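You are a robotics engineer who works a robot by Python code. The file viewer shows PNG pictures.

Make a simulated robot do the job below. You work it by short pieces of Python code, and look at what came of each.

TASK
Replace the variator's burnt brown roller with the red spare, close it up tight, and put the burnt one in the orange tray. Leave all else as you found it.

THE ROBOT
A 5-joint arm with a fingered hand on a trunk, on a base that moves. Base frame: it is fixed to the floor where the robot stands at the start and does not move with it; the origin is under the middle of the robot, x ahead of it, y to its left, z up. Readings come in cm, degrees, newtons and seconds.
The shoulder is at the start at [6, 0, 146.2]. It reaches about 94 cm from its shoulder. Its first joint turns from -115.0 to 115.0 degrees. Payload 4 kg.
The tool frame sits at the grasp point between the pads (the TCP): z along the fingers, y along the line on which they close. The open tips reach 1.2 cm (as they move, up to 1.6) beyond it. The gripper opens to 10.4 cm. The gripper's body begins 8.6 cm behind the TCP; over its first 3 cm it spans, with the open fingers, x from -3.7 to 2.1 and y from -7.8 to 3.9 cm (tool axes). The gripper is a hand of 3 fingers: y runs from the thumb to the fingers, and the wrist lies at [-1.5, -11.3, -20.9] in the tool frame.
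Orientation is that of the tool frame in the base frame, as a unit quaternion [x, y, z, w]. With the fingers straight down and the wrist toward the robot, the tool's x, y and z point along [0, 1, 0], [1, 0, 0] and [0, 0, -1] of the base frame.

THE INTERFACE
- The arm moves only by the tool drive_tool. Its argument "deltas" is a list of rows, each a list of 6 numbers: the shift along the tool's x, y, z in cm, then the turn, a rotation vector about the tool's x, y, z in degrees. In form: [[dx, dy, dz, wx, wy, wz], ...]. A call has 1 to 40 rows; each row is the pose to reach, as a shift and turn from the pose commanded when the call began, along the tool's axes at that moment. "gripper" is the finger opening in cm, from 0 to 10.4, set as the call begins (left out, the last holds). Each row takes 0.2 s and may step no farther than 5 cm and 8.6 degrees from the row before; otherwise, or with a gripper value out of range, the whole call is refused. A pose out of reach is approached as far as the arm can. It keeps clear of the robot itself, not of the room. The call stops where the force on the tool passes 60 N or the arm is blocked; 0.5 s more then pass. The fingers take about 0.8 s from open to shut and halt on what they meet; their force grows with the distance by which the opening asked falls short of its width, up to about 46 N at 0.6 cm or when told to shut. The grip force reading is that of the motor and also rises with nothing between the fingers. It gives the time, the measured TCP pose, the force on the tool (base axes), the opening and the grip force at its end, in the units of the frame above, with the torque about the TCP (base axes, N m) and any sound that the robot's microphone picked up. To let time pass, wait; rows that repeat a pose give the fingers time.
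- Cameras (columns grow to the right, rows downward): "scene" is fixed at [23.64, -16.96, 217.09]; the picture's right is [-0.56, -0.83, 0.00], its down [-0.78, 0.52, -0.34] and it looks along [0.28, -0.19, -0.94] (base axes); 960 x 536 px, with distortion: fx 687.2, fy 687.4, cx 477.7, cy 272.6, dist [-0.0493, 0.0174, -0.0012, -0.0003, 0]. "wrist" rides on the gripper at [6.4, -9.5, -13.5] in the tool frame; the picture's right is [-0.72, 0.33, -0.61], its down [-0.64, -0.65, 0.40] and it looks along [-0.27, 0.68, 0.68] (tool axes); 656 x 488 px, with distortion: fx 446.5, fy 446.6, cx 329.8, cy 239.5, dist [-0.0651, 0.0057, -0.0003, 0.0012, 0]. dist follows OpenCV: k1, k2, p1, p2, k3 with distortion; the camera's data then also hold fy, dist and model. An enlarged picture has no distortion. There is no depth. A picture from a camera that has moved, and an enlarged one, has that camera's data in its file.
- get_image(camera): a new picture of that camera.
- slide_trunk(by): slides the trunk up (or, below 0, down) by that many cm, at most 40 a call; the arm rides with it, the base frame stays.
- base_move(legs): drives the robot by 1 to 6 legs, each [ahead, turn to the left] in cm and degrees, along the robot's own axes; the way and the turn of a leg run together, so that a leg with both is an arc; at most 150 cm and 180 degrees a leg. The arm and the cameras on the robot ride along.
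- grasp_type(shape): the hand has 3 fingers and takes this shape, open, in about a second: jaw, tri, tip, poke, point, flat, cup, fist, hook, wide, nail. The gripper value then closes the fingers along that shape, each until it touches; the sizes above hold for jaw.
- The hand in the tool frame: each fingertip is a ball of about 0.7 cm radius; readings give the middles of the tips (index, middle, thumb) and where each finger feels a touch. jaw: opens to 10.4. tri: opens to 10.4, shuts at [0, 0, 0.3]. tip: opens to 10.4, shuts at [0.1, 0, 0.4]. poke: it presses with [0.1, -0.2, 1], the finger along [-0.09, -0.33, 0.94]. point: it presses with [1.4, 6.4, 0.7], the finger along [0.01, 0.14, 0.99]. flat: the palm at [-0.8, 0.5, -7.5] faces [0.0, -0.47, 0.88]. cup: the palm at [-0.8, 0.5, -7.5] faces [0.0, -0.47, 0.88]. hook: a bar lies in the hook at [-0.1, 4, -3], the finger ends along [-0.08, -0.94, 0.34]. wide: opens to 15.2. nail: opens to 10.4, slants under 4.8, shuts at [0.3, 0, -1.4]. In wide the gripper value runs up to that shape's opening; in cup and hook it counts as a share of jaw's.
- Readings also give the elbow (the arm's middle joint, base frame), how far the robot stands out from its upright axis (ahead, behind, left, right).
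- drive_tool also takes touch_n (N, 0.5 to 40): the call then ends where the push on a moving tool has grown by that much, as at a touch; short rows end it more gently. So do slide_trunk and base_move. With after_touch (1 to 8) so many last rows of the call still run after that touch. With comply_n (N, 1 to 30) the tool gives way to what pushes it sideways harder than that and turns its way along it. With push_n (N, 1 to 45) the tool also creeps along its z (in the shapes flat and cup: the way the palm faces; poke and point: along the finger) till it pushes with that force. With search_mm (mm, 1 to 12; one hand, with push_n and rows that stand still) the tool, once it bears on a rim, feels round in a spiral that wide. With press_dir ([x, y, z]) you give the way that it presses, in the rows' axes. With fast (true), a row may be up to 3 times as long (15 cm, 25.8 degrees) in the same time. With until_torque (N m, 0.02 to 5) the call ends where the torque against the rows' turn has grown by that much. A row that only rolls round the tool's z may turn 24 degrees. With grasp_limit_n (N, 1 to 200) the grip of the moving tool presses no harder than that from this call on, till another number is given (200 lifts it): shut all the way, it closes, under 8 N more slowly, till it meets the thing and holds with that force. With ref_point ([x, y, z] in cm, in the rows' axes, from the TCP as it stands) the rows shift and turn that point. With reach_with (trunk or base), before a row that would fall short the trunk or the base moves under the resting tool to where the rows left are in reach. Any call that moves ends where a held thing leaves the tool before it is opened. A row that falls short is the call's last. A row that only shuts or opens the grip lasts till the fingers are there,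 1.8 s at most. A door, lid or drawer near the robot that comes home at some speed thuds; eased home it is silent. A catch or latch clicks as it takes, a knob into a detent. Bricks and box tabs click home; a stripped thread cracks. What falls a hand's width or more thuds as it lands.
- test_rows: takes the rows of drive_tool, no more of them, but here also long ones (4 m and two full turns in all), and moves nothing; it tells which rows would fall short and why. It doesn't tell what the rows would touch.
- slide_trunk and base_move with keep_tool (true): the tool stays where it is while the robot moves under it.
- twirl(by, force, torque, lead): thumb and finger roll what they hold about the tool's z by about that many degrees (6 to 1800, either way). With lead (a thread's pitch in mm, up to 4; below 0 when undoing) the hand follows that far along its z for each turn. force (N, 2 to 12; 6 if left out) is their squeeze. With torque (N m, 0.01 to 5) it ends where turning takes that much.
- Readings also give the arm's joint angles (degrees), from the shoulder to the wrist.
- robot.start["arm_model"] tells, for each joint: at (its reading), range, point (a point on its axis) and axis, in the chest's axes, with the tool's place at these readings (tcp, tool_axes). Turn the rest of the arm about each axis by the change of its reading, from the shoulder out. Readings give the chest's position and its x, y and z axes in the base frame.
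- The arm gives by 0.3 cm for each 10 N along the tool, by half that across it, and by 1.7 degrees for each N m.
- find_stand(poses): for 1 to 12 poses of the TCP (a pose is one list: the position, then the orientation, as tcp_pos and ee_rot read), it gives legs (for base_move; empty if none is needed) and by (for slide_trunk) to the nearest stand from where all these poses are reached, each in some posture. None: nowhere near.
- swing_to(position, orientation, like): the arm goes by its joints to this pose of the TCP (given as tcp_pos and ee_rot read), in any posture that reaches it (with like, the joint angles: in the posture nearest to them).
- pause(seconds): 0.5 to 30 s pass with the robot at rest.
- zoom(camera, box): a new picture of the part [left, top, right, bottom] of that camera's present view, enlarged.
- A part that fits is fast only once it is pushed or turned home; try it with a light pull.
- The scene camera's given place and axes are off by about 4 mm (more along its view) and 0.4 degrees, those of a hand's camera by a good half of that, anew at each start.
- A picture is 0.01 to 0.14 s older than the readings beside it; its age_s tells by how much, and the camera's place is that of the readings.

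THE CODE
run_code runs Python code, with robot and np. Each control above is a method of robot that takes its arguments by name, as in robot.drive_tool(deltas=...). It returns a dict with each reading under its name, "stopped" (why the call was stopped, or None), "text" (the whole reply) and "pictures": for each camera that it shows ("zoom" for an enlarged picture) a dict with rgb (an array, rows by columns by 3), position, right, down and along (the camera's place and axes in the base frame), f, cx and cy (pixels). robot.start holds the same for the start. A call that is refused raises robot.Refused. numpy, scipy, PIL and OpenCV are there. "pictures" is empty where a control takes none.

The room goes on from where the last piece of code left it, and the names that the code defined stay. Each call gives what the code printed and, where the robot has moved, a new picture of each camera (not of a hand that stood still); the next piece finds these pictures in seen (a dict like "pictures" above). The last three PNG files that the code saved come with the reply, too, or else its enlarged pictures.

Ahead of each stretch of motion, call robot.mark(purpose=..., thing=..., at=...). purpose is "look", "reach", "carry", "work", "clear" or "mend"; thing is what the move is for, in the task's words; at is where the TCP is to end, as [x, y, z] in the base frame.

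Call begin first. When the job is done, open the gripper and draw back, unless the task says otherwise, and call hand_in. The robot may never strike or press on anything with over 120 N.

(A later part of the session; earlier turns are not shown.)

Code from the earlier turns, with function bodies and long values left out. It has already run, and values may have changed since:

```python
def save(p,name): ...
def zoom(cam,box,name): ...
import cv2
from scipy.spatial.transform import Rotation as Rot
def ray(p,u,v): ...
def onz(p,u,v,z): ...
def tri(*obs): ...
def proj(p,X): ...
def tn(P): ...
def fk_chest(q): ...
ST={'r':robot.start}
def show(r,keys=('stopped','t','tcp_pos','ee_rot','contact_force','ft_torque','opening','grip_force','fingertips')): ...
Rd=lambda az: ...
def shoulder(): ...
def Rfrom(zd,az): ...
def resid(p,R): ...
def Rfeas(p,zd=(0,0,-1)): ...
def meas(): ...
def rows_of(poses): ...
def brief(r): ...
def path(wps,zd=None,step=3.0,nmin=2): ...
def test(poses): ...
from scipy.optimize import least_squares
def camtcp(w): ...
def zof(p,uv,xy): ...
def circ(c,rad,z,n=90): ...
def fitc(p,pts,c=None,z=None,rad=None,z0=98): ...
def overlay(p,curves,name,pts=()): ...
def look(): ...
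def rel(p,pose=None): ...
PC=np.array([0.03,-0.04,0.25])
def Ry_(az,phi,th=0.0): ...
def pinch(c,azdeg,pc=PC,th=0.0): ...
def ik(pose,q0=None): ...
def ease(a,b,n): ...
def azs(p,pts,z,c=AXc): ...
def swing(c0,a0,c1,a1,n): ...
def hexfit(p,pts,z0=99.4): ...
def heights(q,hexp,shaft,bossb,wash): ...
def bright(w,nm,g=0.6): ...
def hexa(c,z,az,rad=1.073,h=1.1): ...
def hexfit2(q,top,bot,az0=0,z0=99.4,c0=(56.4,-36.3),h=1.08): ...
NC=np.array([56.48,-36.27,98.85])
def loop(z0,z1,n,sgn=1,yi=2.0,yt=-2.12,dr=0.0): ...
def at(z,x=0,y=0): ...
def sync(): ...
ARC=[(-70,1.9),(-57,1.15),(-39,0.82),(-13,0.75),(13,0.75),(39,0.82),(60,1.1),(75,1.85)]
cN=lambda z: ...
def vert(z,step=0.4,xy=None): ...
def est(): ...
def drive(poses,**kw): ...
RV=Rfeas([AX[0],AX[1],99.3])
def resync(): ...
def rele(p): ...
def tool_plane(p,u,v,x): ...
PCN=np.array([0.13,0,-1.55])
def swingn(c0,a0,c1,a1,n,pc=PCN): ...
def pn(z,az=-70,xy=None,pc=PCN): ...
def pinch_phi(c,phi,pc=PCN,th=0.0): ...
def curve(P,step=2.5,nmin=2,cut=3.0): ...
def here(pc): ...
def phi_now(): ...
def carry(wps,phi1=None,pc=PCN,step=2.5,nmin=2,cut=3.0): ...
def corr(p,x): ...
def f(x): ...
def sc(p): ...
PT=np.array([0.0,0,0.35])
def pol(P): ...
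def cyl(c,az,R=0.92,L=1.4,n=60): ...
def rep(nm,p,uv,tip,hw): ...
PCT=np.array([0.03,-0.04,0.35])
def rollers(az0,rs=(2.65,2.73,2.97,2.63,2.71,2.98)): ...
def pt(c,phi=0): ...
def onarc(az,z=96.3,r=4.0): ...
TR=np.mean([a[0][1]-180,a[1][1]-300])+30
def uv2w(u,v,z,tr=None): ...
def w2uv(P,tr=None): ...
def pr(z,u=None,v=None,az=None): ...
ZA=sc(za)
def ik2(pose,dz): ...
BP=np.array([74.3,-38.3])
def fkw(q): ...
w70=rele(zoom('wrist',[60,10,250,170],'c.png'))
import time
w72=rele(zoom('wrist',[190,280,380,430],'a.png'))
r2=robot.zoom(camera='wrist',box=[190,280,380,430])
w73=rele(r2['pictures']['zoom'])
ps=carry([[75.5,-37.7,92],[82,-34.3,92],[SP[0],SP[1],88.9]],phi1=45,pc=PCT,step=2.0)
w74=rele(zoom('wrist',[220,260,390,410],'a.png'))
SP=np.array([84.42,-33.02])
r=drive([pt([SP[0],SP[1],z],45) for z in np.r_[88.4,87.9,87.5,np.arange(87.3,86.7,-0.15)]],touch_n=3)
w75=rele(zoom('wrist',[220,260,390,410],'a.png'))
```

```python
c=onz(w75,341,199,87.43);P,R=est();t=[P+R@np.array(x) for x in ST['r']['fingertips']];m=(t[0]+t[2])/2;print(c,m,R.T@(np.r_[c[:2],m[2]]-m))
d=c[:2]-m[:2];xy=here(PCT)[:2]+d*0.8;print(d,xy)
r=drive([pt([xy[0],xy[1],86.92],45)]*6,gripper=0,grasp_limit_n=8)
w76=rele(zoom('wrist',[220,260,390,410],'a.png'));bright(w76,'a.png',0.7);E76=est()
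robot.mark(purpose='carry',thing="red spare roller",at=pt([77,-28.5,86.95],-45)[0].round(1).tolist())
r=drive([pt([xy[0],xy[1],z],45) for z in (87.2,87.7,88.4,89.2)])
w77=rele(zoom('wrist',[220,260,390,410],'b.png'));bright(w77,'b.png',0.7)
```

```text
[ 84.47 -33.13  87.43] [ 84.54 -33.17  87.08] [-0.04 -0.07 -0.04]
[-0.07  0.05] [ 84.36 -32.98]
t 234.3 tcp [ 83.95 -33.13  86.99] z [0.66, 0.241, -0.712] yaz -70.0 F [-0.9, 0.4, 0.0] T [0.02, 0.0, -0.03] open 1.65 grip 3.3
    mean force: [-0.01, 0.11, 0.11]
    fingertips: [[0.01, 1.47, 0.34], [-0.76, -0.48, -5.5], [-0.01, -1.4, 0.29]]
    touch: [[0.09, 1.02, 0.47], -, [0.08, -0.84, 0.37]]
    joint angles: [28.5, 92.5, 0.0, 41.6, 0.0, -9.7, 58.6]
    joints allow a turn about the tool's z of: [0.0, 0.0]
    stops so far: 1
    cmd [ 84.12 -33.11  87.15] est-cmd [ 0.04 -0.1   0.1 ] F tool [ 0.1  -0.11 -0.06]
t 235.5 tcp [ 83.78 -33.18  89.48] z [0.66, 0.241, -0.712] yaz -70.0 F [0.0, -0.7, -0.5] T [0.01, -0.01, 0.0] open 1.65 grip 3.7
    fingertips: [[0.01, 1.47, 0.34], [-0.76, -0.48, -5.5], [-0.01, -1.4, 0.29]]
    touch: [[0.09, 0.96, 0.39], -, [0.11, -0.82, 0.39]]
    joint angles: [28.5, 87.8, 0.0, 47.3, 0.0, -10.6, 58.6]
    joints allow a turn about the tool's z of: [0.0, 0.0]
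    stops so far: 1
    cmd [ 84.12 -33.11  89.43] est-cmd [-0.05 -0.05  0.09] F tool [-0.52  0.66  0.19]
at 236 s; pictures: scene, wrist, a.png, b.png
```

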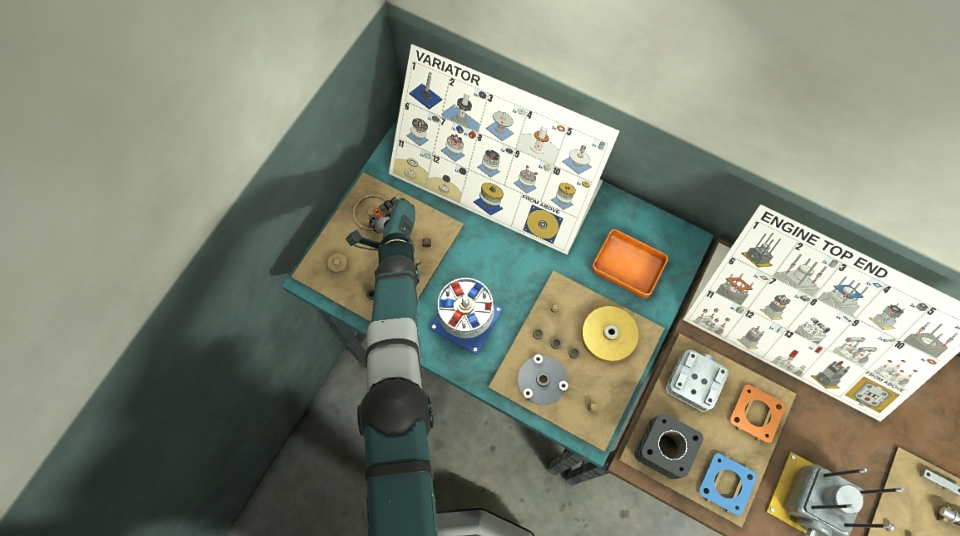

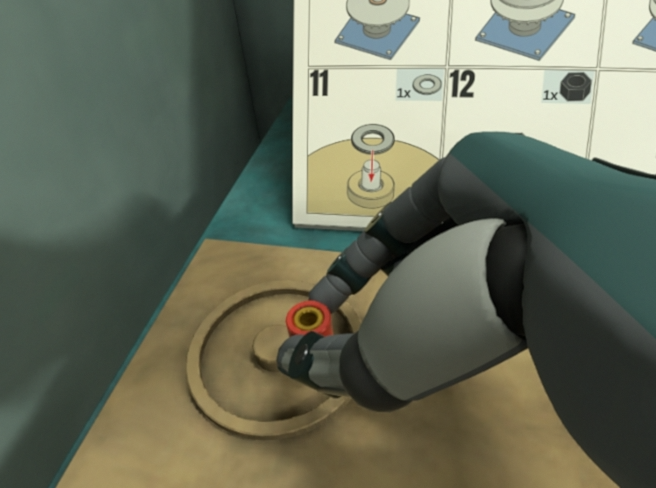

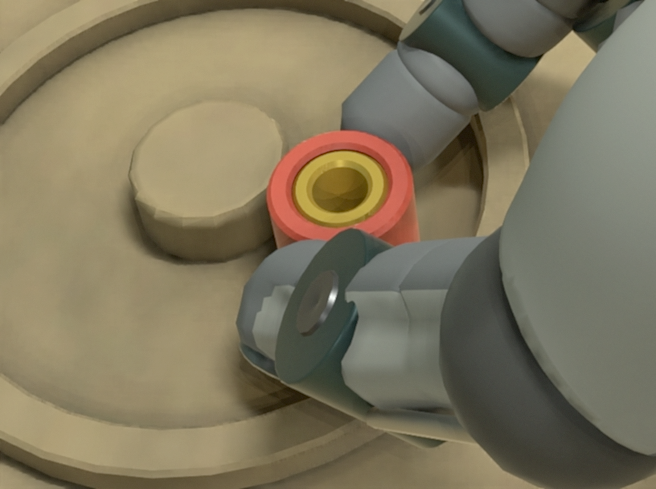

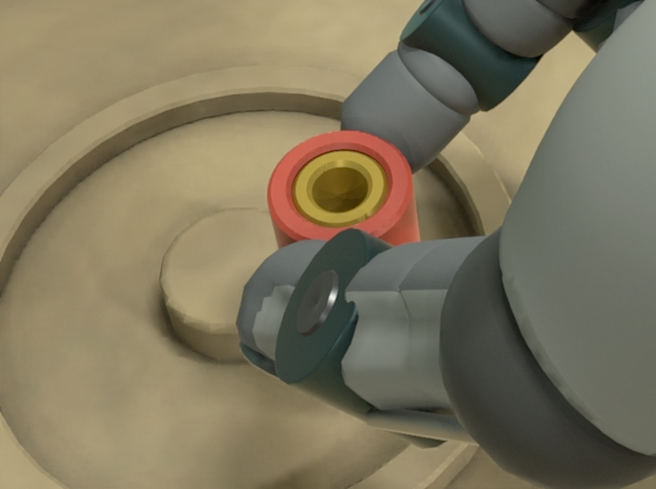

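```python
LP=np.array([77.0,-28.5])
ps=carry([[83.5,-32.4,91],[78,-29.1,91],[LP[0],LP[1],88.3]],phi1=-45,pc=PCT,step=2.0)
ang=[np.degrees(Rot.from_matrix(a[1].T@b[1]).magnitude()) for a,b in zip([ST['cmd']]+ps,ps)];print(len(ps),max(ang))
print(robot.test_rows(deltas=rows_of(ps))['text'])
r=drive(ps,gripper=0,grasp_limit_n=10)
w78=rele(zoom('wrist',[220,260,390,410],'a.png'));bright(w78,'a.png',0.7)
```

```text
29 8.065284861239247
every row is in reach
fingertips at the last pose, as now bent (base frame): [[78.0, -28.0, 88.3], [74.9, -25.4, 92.9], [75.3, -29.0, 88.3]]
t 241.5 tcp [ 76.56 -28.23  88.45] z [0.263, -0.657, -0.706] yaz 21.9 F [0.2, 0.3, -0.5] T [-0.01, 0.0, 0.0] open 1.55 grip 4.8
    fingertips: [[0.1, 1.52, 0.38], [-0.86, -0.29, -5.59], [0.14, -1.4, 0.25]]
    touch: [[0.08, 0.97, 0.41], -, [0.09, -0.85, 0.41]]
    joint angles: [22.8, 75.0, 0.0, 75.2, 0.0, -25.8, -59.0]
    joints allow a turn about the tool's z of: [0.0, 0.0]
    stops so far: 1
    cmd [ 76.95 -28.28  88.57] est-cmd [-0.08  0.09  0.04] F tool [0.5  0.3  0.21]
at 242 s; pictures: scene, wrist, a.png
```

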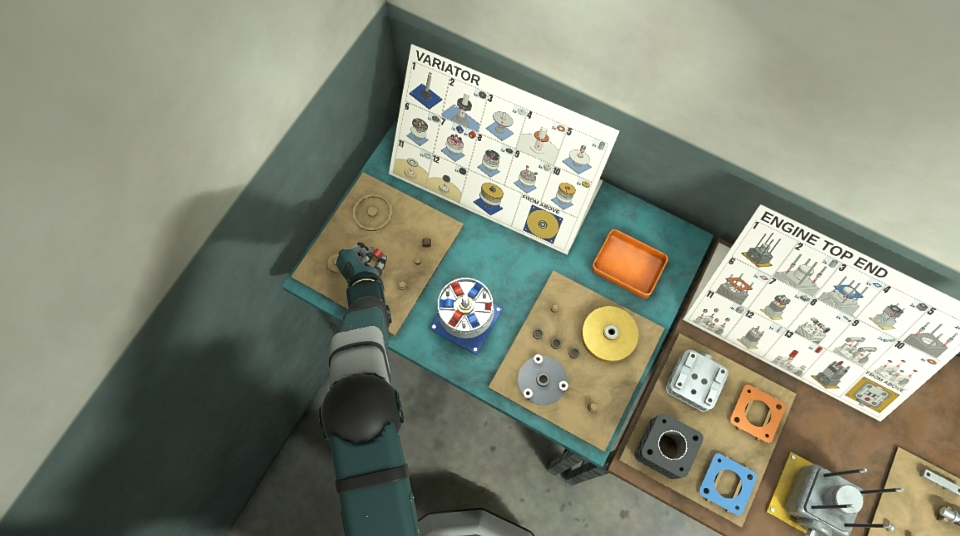

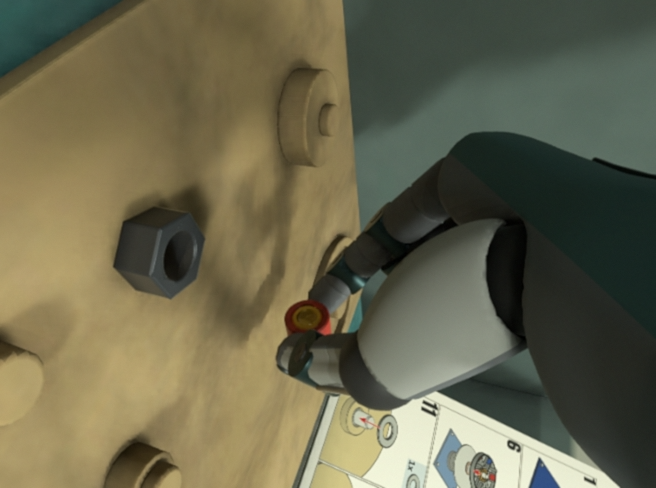

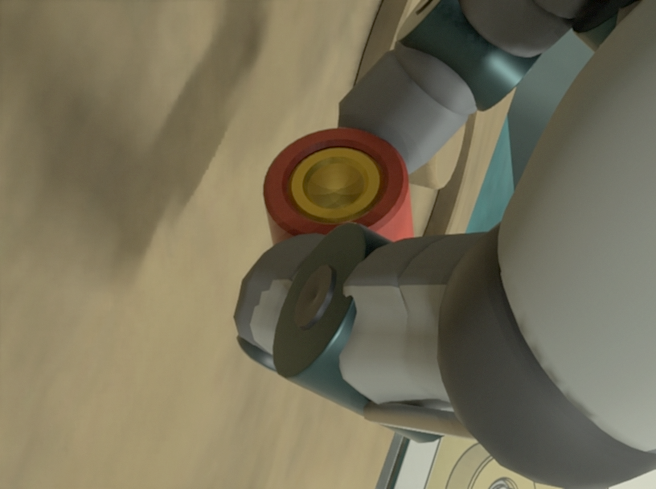

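```python
r=drive([pt([LP[0],LP[1],z],-45) for z in np.r_[87.9,87.5,np.arange(87.3,86.6,-0.12)]],touch_n=2.5)
print('pinch',est()[0]+est()[1]@PCT)
w79=rele(zoom('wrist',[220,260,390,410],'a.png'));bright(w79,'a.png',0.7)
s79=sc(zoom('scene',[355,235,410,285],'b.png'))
```

```text
t 243.9 tcp [ 76.56 -28.31  87.14] z [0.264, -0.658, -0.705] yaz 21.9 F [0.2, -0.2, 0.6] T [-0.02, 0.02, 0.02] open 1.64 grip 6.4
    fingertips: [[-0.03, 1.44, 0.43], [-0.83, -0.32, -5.8], [0.14, -1.4, 0.25]]
    touch: [[0.08, 0.93, 0.41], -, [0.09, -0.77, 0.36]]
    joint angles: [22.8, 77.2, 0.0, 73.2, 0.0, -26.1, -59.1]
    joints allow a turn about the tool's z of: [0.0, 0.0]
    stops so far: 1
    stopped in row 8: the force on the tool changed by as much as was asked; the commanded pose now lies on the row's line, as far along as the tool got
    cmd [ 76.95 -28.28  87.27] est-cmd [0.02 0.05 0.  ] F tool [-0.61  0.11 -0.24]
pinch [ 77.02 -28.45  87.  ]
at 244 s; pictures: scene, wrist, a.png, b.png
```

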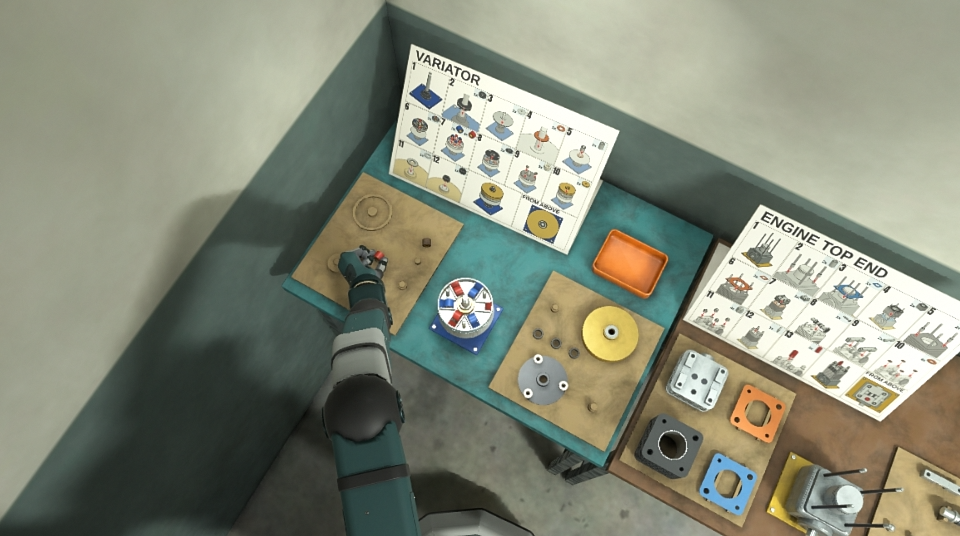

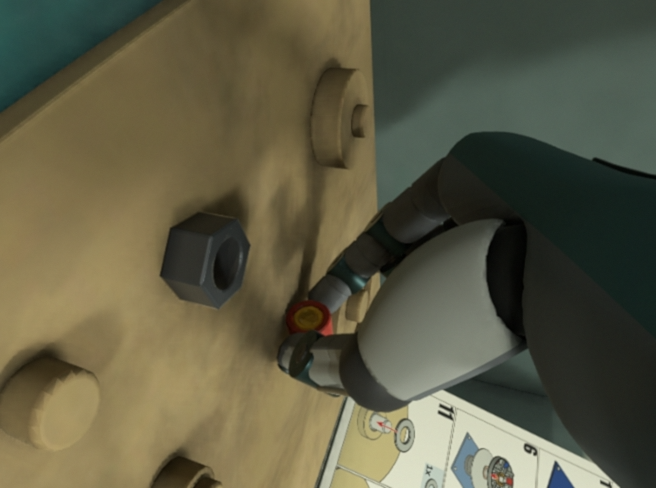

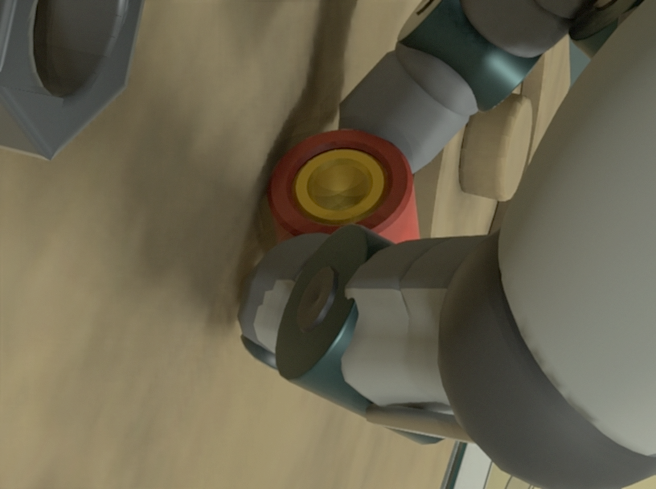

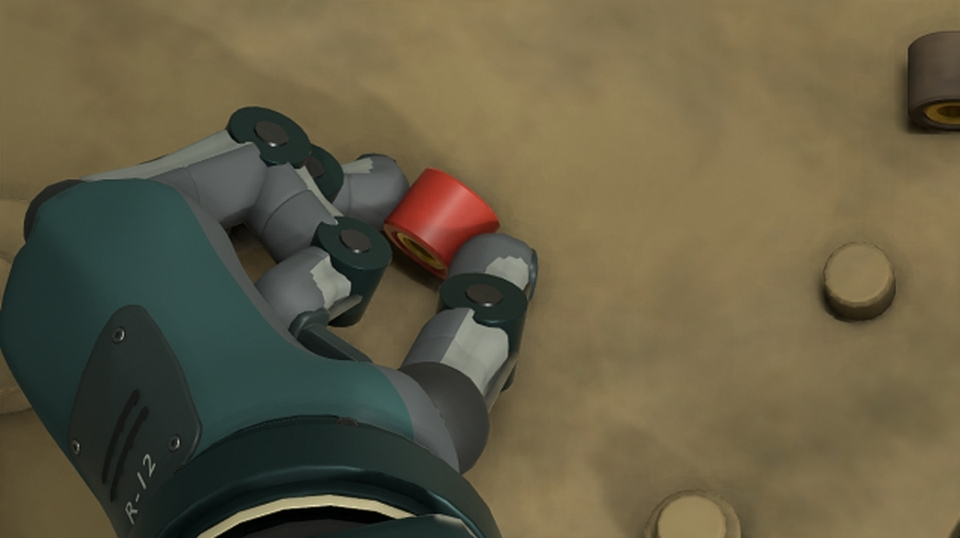

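```python
resync();h=here(PCT)
robot.mark(purpose='clear',thing="red spare roller",at=pt([h[0],h[1],89],-45)[0].round(1).tolist())
r=drive([pt([h[0],h[1],z],-45) for z in (87.0,87.02,87.1,87.6,88.3,89.0)],gripper=2.7)
w80=rele(zoom('wrist',[200,280,350,410],'a.png'));bright(w80,'a.png',0.7)
s80=sc(zoom('scene',[365,245,397,275],'b.png'))
```

```text
t 245.5 tcp [ 76.64 -28.29  89.02] z [0.263, -0.659, -0.705] yaz 21.9 F [0.4, 0.2, 0.2] T [-0.02, 0.01, 0.02] open 2.98 grip 0.0
    fingertips: [[0.03, 2.11, 0.42], [-0.94, -0.44, -4.85], [0.01, -2.1, 0.31]]
    joint angles: [22.9, 74.3, 0.0, 75.6, 0.0, -25.5, -59.1]
    joints allow a turn about the tool's z of: [0.0, 0.0]
    stops so far: 1
    cmd [ 76.97 -28.23  89.27] est-cmd [-0.06 -0.11 -0.14] F tool [-0.12  0.45 -0.17]
at 245 s; pictures: scene, wrist, a.png, b.png
```

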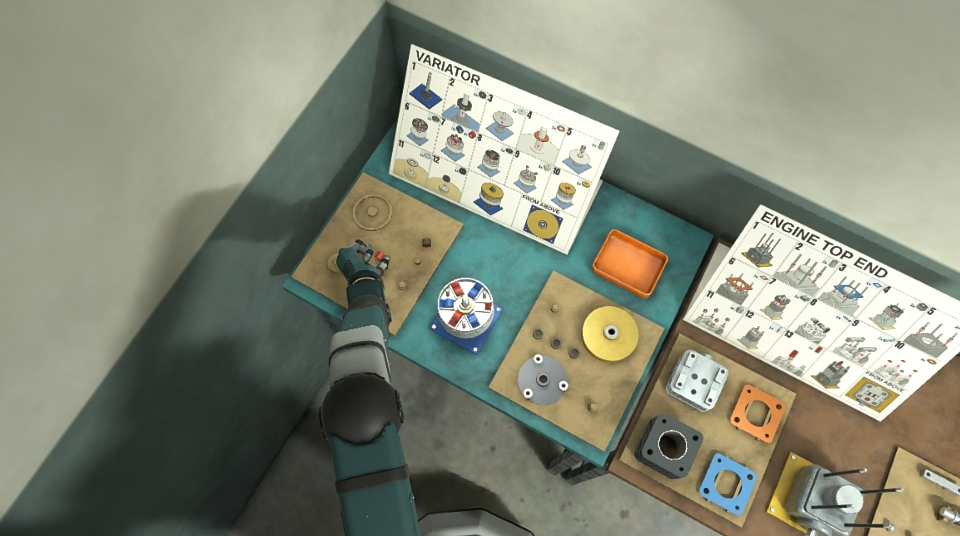

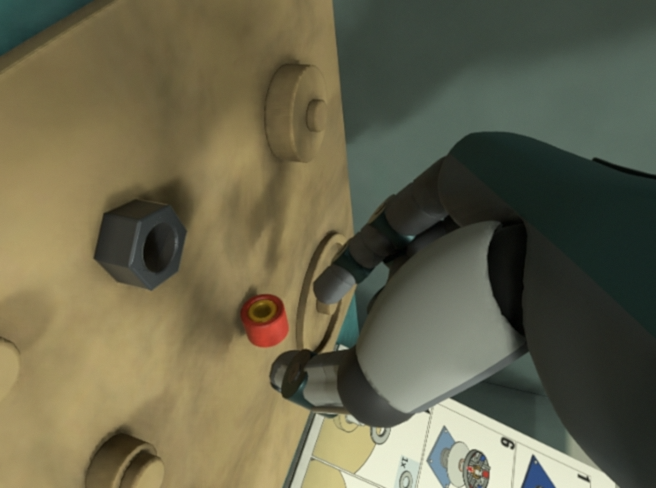

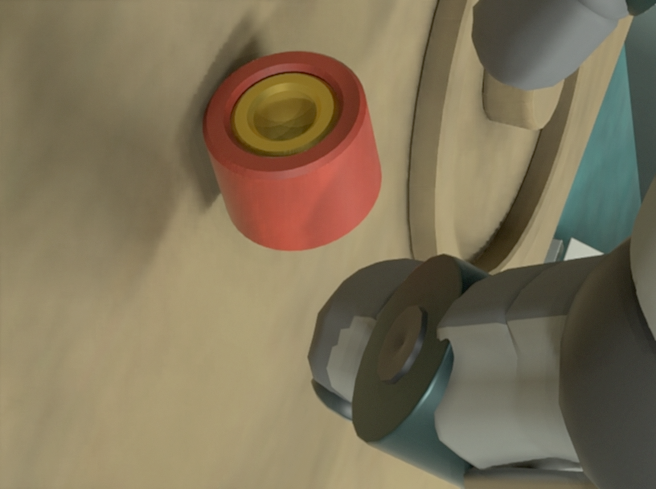

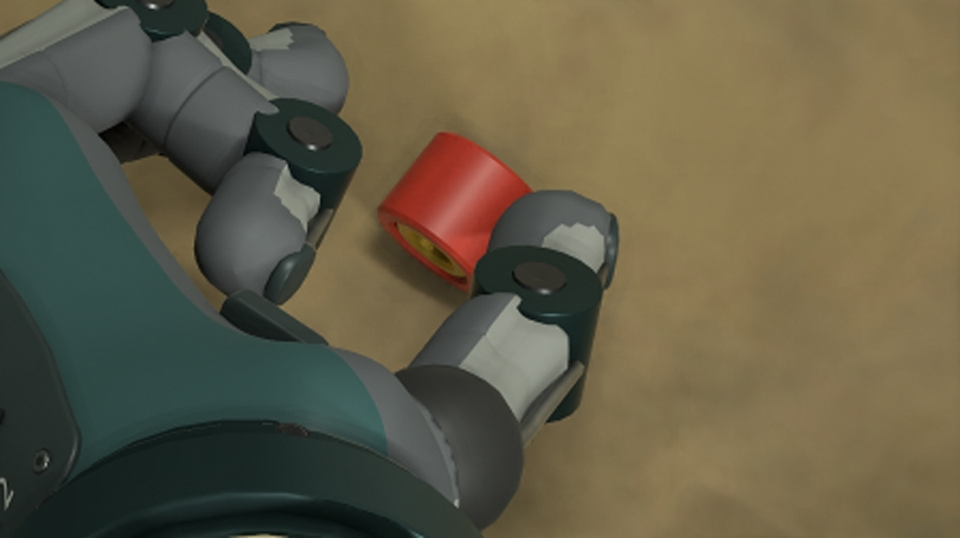

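```python
def silh(p,c,az,R=0.89,L=1.4,ch=0.08):
    a=np.array([np.cos(np.radians(az)),np.sin(np.radians(az)),0]);b=np.array([-a[1],a[0],0]);t=np.linspace(0,2*np.pi,120)[:,None]
    ring=np.cos(t)*b+np.sin(t)*np.array([0,0,1.]);c=np.array(c,float)
    X=np.vstack([c+rr*ring+a*s*l for s in(-1,1) for rr,l in((R,L/2-ch),(R-ch,L/2))])
    return cv2.convexHull(proj(p,X).astype(np.float32))
def fitroller(obs,x0,z=None):
    def f(x):
        c=[x[0],x[1],x[3] if z is None else z];o=[]
        for p,pts,wt in obs:
            h=silh(p,c,x[2]);o+=[wt*cv2.pointPolygonTest(h,(float(u),float(v)),True) for u,v in pts]
        return o
    s=least_squares(f,x0 if z is None else x0[:3],diff_step=None,x_scale=[.1,.1,3,.1][:4 if z is None else 3],jac=lambda x:np.array([(np.array(f(x+d))-np.array(f(x-d)))/(2*d.sum()) for d in np.diag([.01,.01,.3,.01][:len(x)])]).T)
    return s.x,np.round(np.abs(s.fun).max(),1)
pw=[(204,125),(220,85),(260,59),(305,51),(345,65),(366,100),(381,175),(365,215),(330,243),(290,250),(250,238),(228,210),(215,175)]
psn=[(378,211),(410,170),(440,132),(480,146),(520,178),(395,240),(430,270),(465,291)]
print(fitroller([(w80,pw,1)],[77.1,-28.7,-68,86.95]))
print(fitroller([(s80,psn,1)],[77.1,-28.7,-68,86.95],z=86.95))
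xr,_=fitroller([(w80,pw,1),(s80,psn,1)],[77.1,-28.7,-68,86.95]);print(xr,_)
print(pinch([xr[0],xr[1],87.3],xr[2],PCT)[1])
```

```text
(array([ 76.99, -28.77, -68.25,  86.91]), np.float64(1.2))
(array([ 76.93, -28.75, -69.4 ]), np.float64(1.3))
[ 76.95 -28.75 -68.79  86.93] 2.2
42.90426552024856
at 245 s; pictures: none, as the robot has not moved
```

```python
RC=np.array([76.97,-28.76,86.93]);SAZ=-68.5
(p_,R_),phs=pinch(RC,SAZ,PCT);G=RC-0.5*R_[:,2];print(G,phs)
robot.mark(purpose='reach',thing="red spare roller",at=pinch(G,SAZ,PCT)[0][0].round(1).tolist())
ps=carry([[G[0],G[1],89.6],[G[0],G[1],89.0]],phi1=pinch(G,SAZ,PCT)[1],pc=PCT,step=2.0)
r=drive(ps,gripper=2.1)
w81=rele(zoom('wrist',[230,270,380,400],'a.png'));overlay(w81,cyl(RC,SAZ,R=0.89),'a.png',[est()[0]+est()[1]@np.array(t) for t in r['fingertips']])
r=drive([pinch([G[0],G[1],z],SAZ,PCT)[0] for z in (88.6,88.1,87.7,87.45,G[2],G[2])],touch_n=3)
w82=rele(zoom('wrist',[230,270,380,400],'b.png'));overlay(w82,cyl(RC,SAZ,R=0.89),'b.png',[est()[0]+est()[1]@np.array(t) for t in r['fingertips']]);bright(w82,'c.png',0.7)
```

```text
[ 76.66 -28.88  87.3 ] 42.364303217904535
t 251.6 tcp [ 76.02 -29.21  89.03] z [0.621, 0.245, -0.745] yaz -68.5 F [-0.2, -0.3, -0.3] T [0.03, 0.0, 0.0] open 1.95 grip 0.0
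    fingertips: [[0.07, 1.69, 0.55], [-0.91, -0.4, -4.75], [0.03, -1.83, 0.28]]
    joint angles: [28.4, 75.0, 0.0, 77.1, 0.0, -25.5, 56.3]
    joints allow a turn about the tool's z of: [0.0, 0.0]
    stops so far: 1
    cmd [ 76.43 -29.01  89.24] est-cmd [-0.06 -0.1  -0.04] F tool [-0.42  0.21  0.02]
t 252.9 tcp [ 76.15 -29.19  87.28] z [0.621, 0.244, -0.745] yaz -68.6 F [0.1, -0.1, -0.2] T [-0.03, 0.05, 0.0] open 1.95 grip 0.1
    fingertips: [[0.07, 1.69, 0.55], [-0.91, -0.4, -4.75], [0.03, -1.83, 0.28]]
    joint angles: [28.4, 77.7, 0.0, 74.8, 0.0, -25.9, 56.2]
    joints allow a turn about the tool's z of: [0.0, 0.0]
    stops so far: 1
    cmd [ 76.43 -29.01  87.54] est-cmd [-0.07 -0.1  -0.08] F tool [-0.09  0.13  0.19]
at 253 s; pictures: scene, wrist, a.png, b.png, c.png
```

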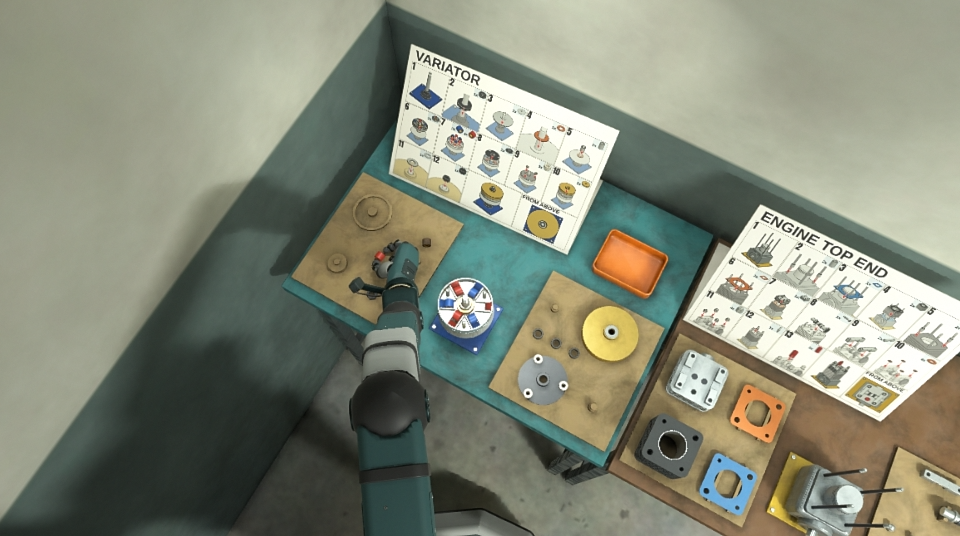

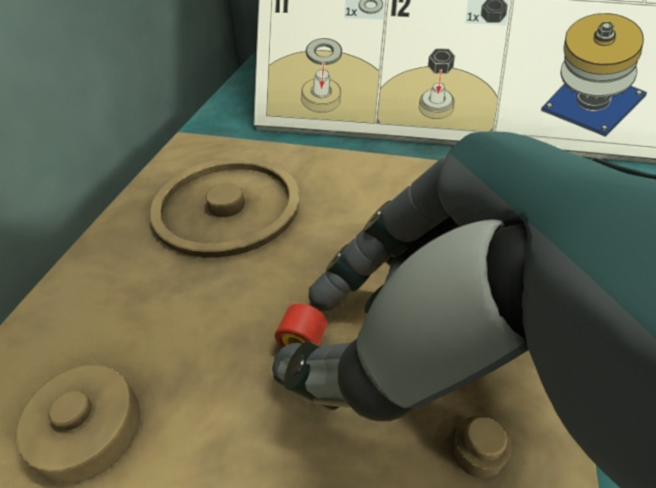

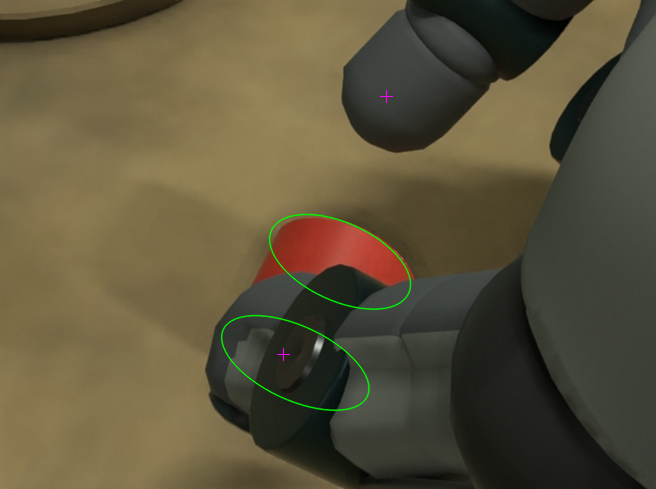

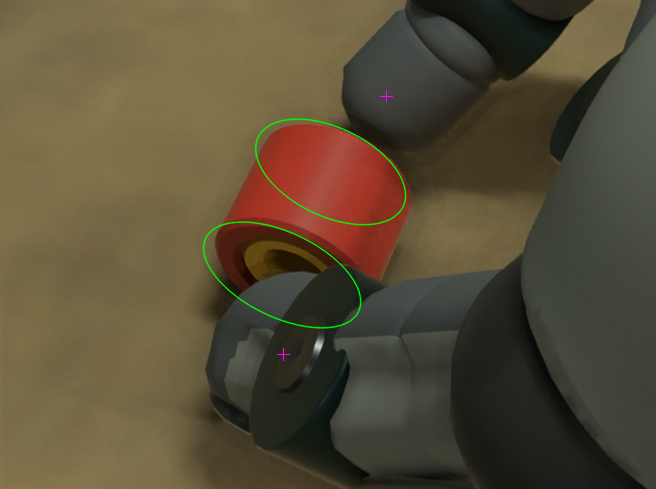

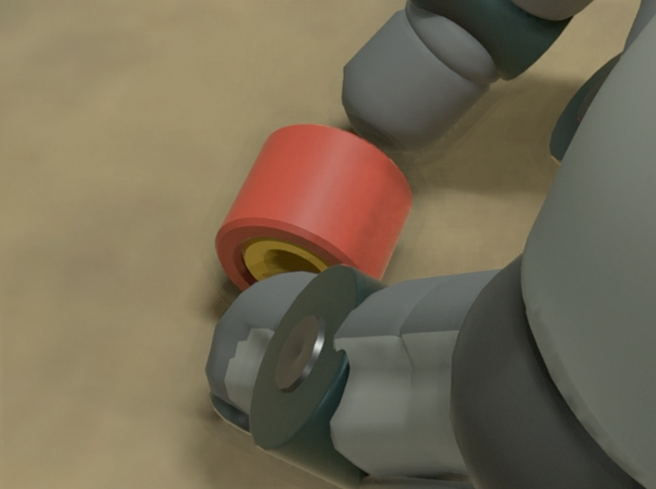

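```python
import inspect
print('PC',PC,'PCT',PCT,'PCN',PCN,'PT',PT,'ARC',ARC,'NC',NC,'RV',RV)
w=robot.get_image(camera='wrist')['pictures']['wrist'];bright(w,'w.png')
```

```text
PC [ 0.03 -0.04  0.25] PCT [ 0.03 -0.04  0.35] PCN [ 0.13  0.   -1.55] PT [0.   0.   0.35] ARC [(-70, 1.9), (-57, 1.15), (-39, 0.82), (-13, 0.75), (13, 0.75), (39, 0.82), (60, 1.1), (75, 1.85)] NC [ 56.48 -36.27  98.85] RV [[ 0.64  0.77  0.  ]
 [ 0.77 -0.64  0.  ]
 [ 0.    0.   -1.  ]]
at 253 s; pictures: w.png
```

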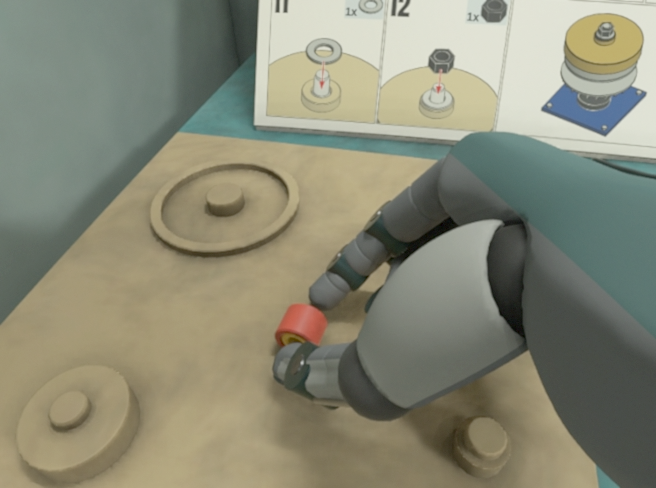

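```python
s=robot.get_image(camera='scene')['pictures']['scene'];save(s,'s.png')
z=zoom('wrist',[240,270,380,400],'z1.png')
```

```text
at 253 s; pictures: s.png, z1.png
```

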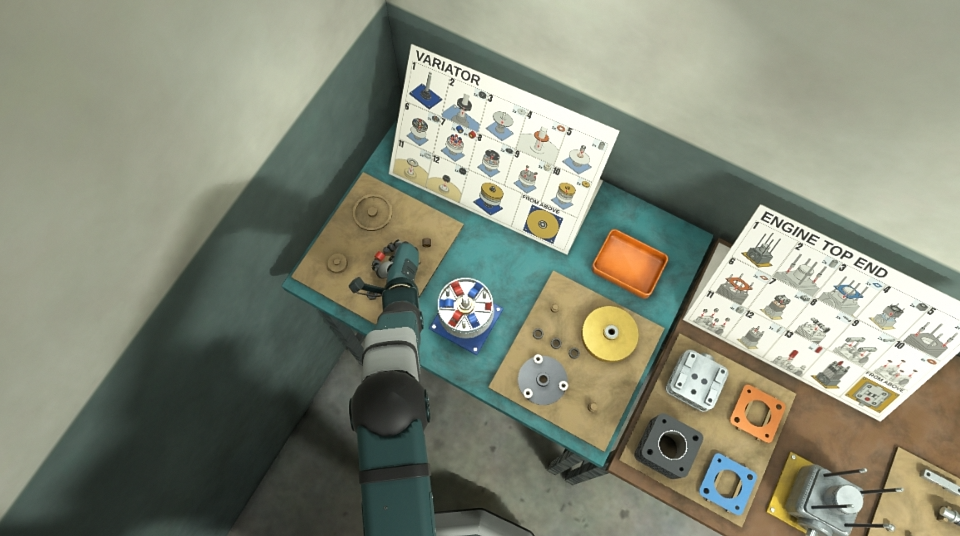

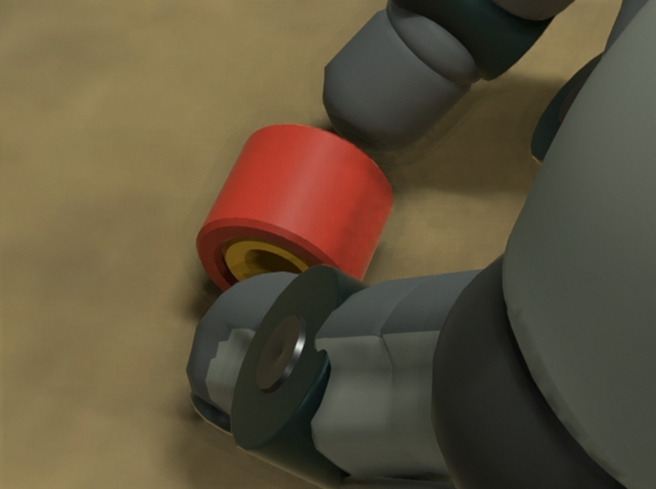

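```python
z=zoom('scene',[425,115,505,175],'z1.png')
z2=zoom('scene',[432,275,498,338],'z2.png')
overlay(sc(z2),rollers(TR+1.2),'z3.png')
```

```text
at 253 s; pictures: z1.png, z2.png, z3.png
```

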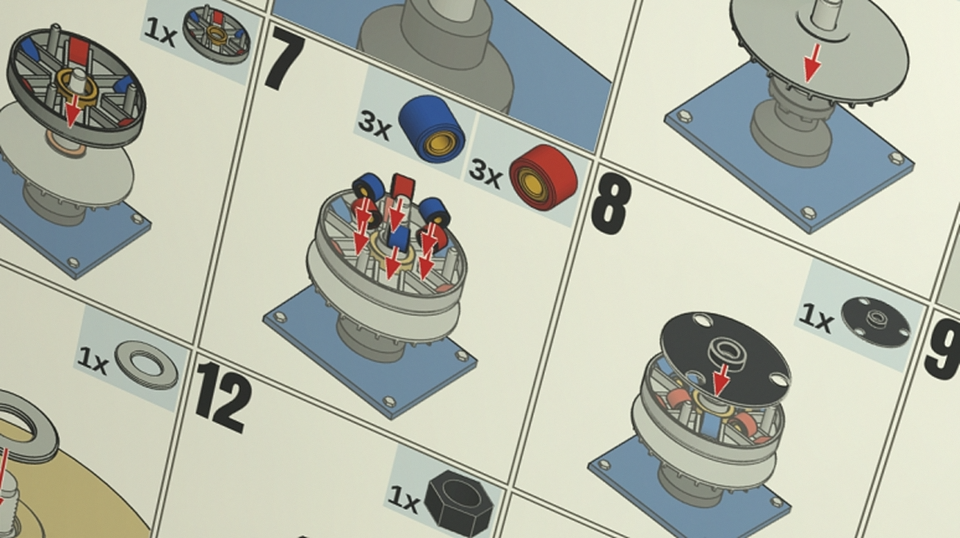

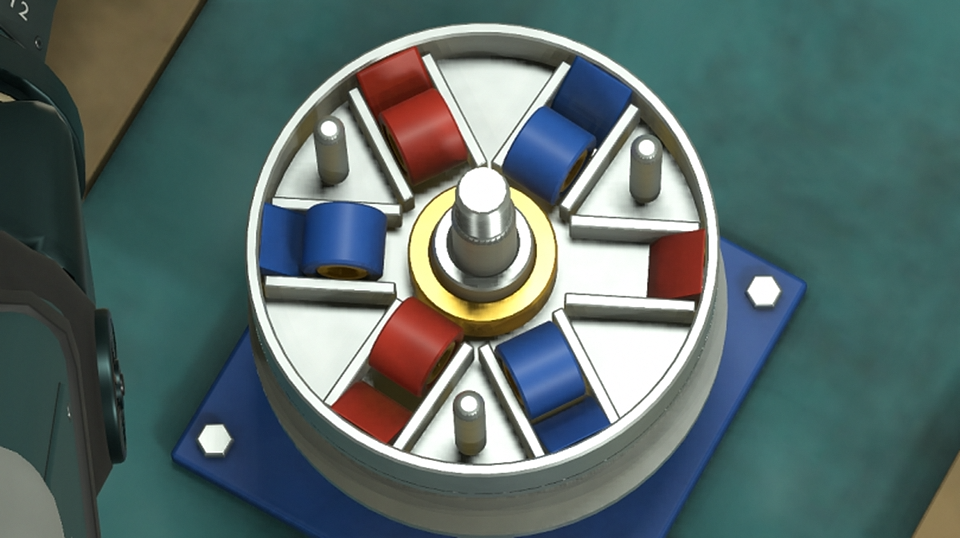

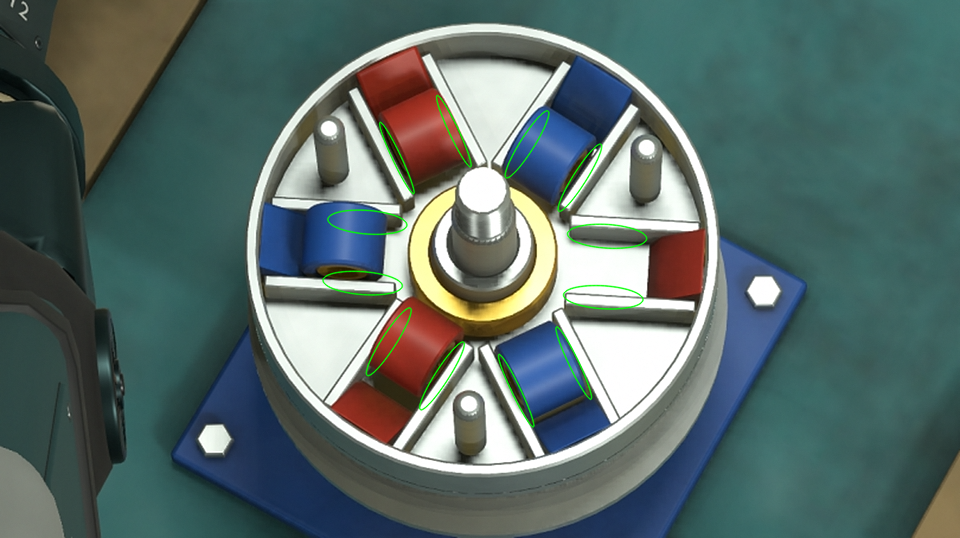

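```python
q=sc(z2)
for nm,pts in (('up',[(572,224),(700,230)]),('lo',[(566,294),(693,299)])):
    print(nm,[np.round(w2uv(onz(q,u,v,94.43)),2) for u,v in pts])
robot.mark(purpose='reach',thing='red spare roller',at=ST['cmd'][0].tolist())
r=drive([ST['cmd']],gripper=0,grasp_limit_n=10)
z=zoom('wrist',[240,270,380,400],'z1.png')
```

```text
up [array([ 1.85,  0.99, 94.43]), array([ 4.67,  1.09, 94.43])]
lo [array([ 1.86, -0.62, 94.43]), array([ 4.64, -0.5 , 94.43])]
t 254.2 tcp [ 76.15 -29.2   87.29] z [0.621, 0.244, -0.745] yaz -68.6 F [0.0, 0.9, 0.7] T [-0.03, 0.02, -0.01] open 1.26 grip 10.1
    mean force: [-0.01, 0.25, 0.01]
    fingertips: [[0.05, 1.11, 0.31], [-0.86, -0.24, -5.36], [0.04, -1.26, 0.19]]
    touch: [[0.07, 0.6, 0.36], -, [-0.02, -0.87, 0.18]]
    joint angles: [28.4, 77.7, 0.0, 74.8, 0.0, -25.9, 56.2]
    joints allow a turn about the tool's z of: [0.0, 0.0]
    stops so far: 1
    cmd [ 76.43 -29.01  87.54] est-cmd [-0.07 -0.1  -0.08] F tool [ 0.07 -0.24  0.05]
at 254 s; pictures: scene, wrist, z1.png
```

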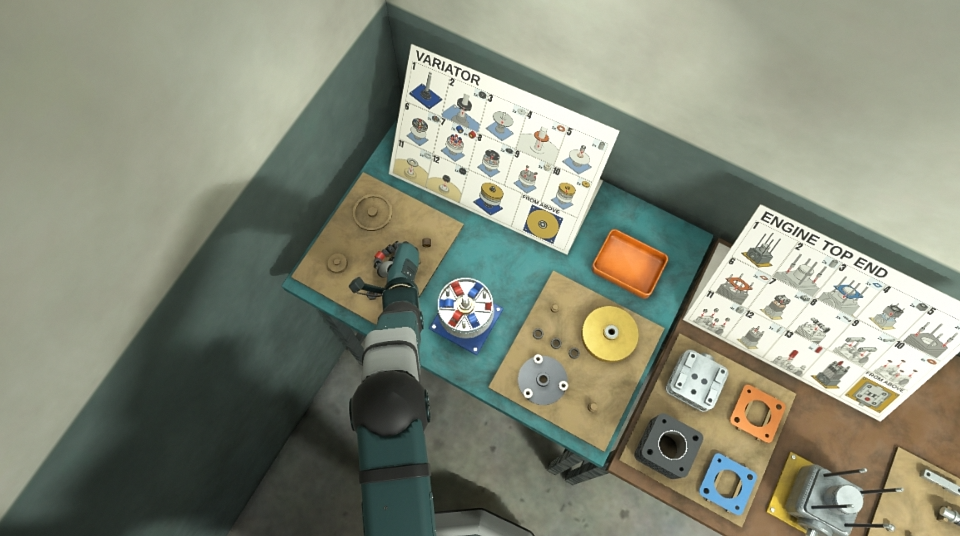

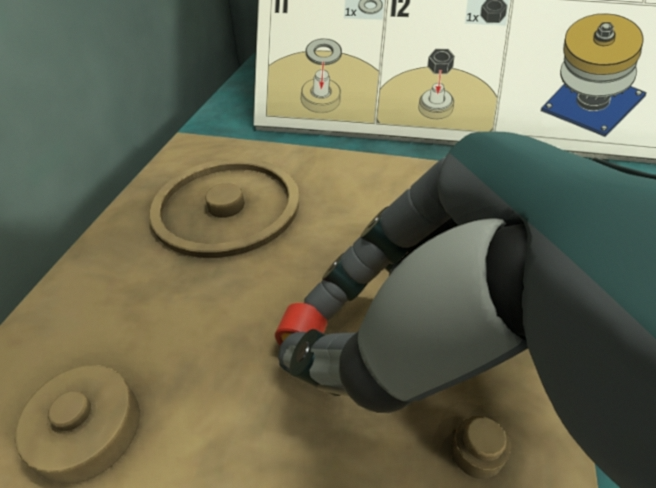

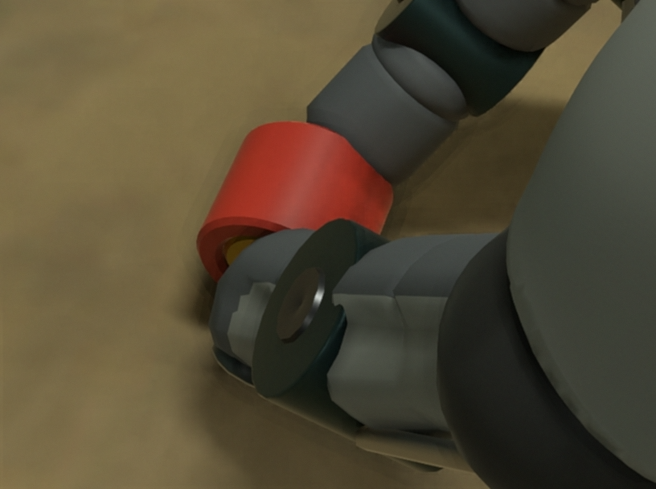

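```python
RU,RVv,RAZ=2.72,0.3,-36.6
tgt=uv2w(RU,RVv,98.0);ps,ph=pinch(tgt,RAZ,PCT);print(tgt,ph)
g=here(PCT)
P=carry([[g[0],g[1],94],[68,-32.5,103.5],[tgt[0],tgt[1],103.5],tgt],phi1=ph,pc=PCT,step=2.2,cut=2.5)
C=np.array([p+R@PCT for p,R in P])
for c,(p,R) in zip(C,P): print(np.round(c,1),pol(c),round(np.degrees(np.arcsin(R[2,0])),1))
print(robot.test_rows(deltas=rows_of(P))['text'])
```

```text
[ 55.02 -38.61  98.  ] -4.164309692049508
[ 76.7 -28.9  87.5] (21.5, 20.2) 41.8
[ 76.7 -28.9  87.9] (21.5, 20.2) 41.2
[ 76.7 -28.9  88.7] (21.5, 20.2) 40.3
[ 76.7 -28.9  89.7] (21.49, 20.2) 39.1
[ 76.6 -28.9  90.9] (21.44, 20.2) 37.5
[ 76.4 -29.   92.4] (21.23, 20.2) 35.8
[ 75.9 -29.2  93.9] (20.71, 20.1) 33.8
[ 75.1 -29.5  95.4] (19.77, 20.0) 31.6
[ 74.  -30.   96.9] (18.57, 19.8) 29.2
[ 72.7 -30.5  98.3] (17.22, 19.6) 26.8
[ 71.3 -31.1  99.8] (15.74, 19.3) 24.2
[ 69.8 -31.7 101.2] (14.11, 18.8) 21.6
[ 68.2 -32.5 102.4] (12.31, 18.1) 18.9
[ 66.3 -33.3 103.1] (10.29, 16.9) 16.3
[ 64.4 -34.2 103.4] (8.21, 14.9) 13.6
[ 62.5 -35.1 103.5] (6.17, 11.4) 11.1
[ 60.7 -35.9 103.5] (4.25, 5.0) 8.6
[ 59.  -36.7 103.4] (2.55, -9.9) 6.3
[ 57.4 -37.5 103.2] (1.51, -52.3) 4.1
[ 56.  -38.1 102.7] (1.9, -104.2) 2.1
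[ 55.2 -38.5 101.6] (2.54, -119.4) 0.3
[ 55.  -38.6 100.4] (2.71, -121.9) -1.2
[ 55.  -38.6  99.4] (2.74, -122.3) -2.5
[ 55.  -38.6  98.6] (2.74, -122.3) -3.4
[ 55.  -38.6  98.2] (2.74, -122.3) -4.0
[ 55.  -38.6  98. ] (2.74, -122.3) -4.2
every row is in reach
fingertips at the last pose, as now bent (base frame): [[55.6, -39.4, 97.9], [54.1, -39.0, 103.5], [53.6, -38.0, 98.0]]
at 254 s; pictures: scene, wrist
```

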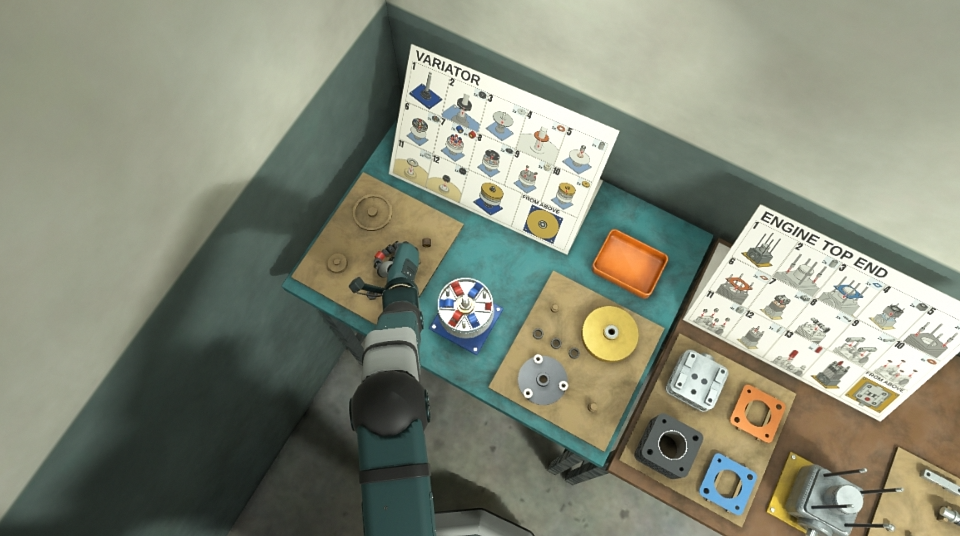

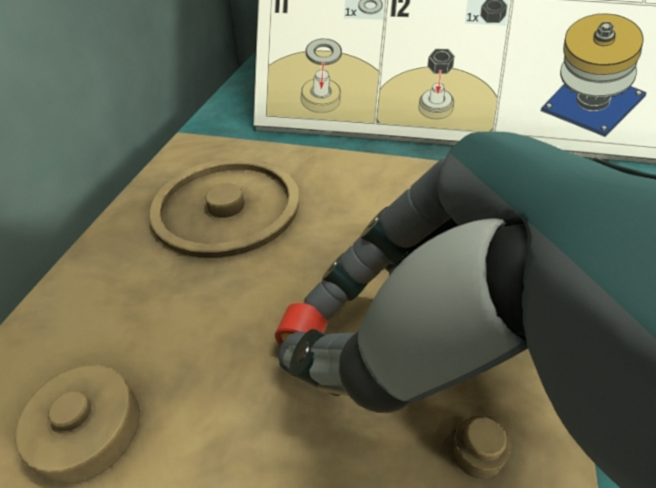

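```python
robot.mark(purpose='carry',thing='red spare roller',at=pr(95.1)[0].tolist())
r=drive(P)
w=robot.get_image(camera='wrist')['pictures']['wrist']
z=zoom('wrist',[220,270,420,470],'z1.png')
```

```text
t 259.7 tcp [ 54.62 -38.79  98.17] z [-0.046, -0.055, -0.997] yaz -36.9 F [0.5, -0.2, 0.8] T [0.0, 0.0, 0.06] open 1.16 grip 10.1
    fingertips: [[0.08, 1.14, 0.38], [-0.87, -0.14, -5.85], [0.06, -1.39, 0.28]]
    touch: [[0.12, 0.6, 0.4], -, [0.06, -0.86, 0.32]]
    joint angles: [43.6, 47.3, 0.0, 103.8, 0.0, -8.2, -6.8]
    joints allow a turn about the tool's z of: [0.0, 0.0]
    stops so far: 1
    cmd [ 55.05 -38.64  98.35] est-cmd [-0.1  -0.02 -0.1 ] F tool [ 0.08  0.52 -0.81]
at 260 s; pictures: scene, wrist, z1.png
```

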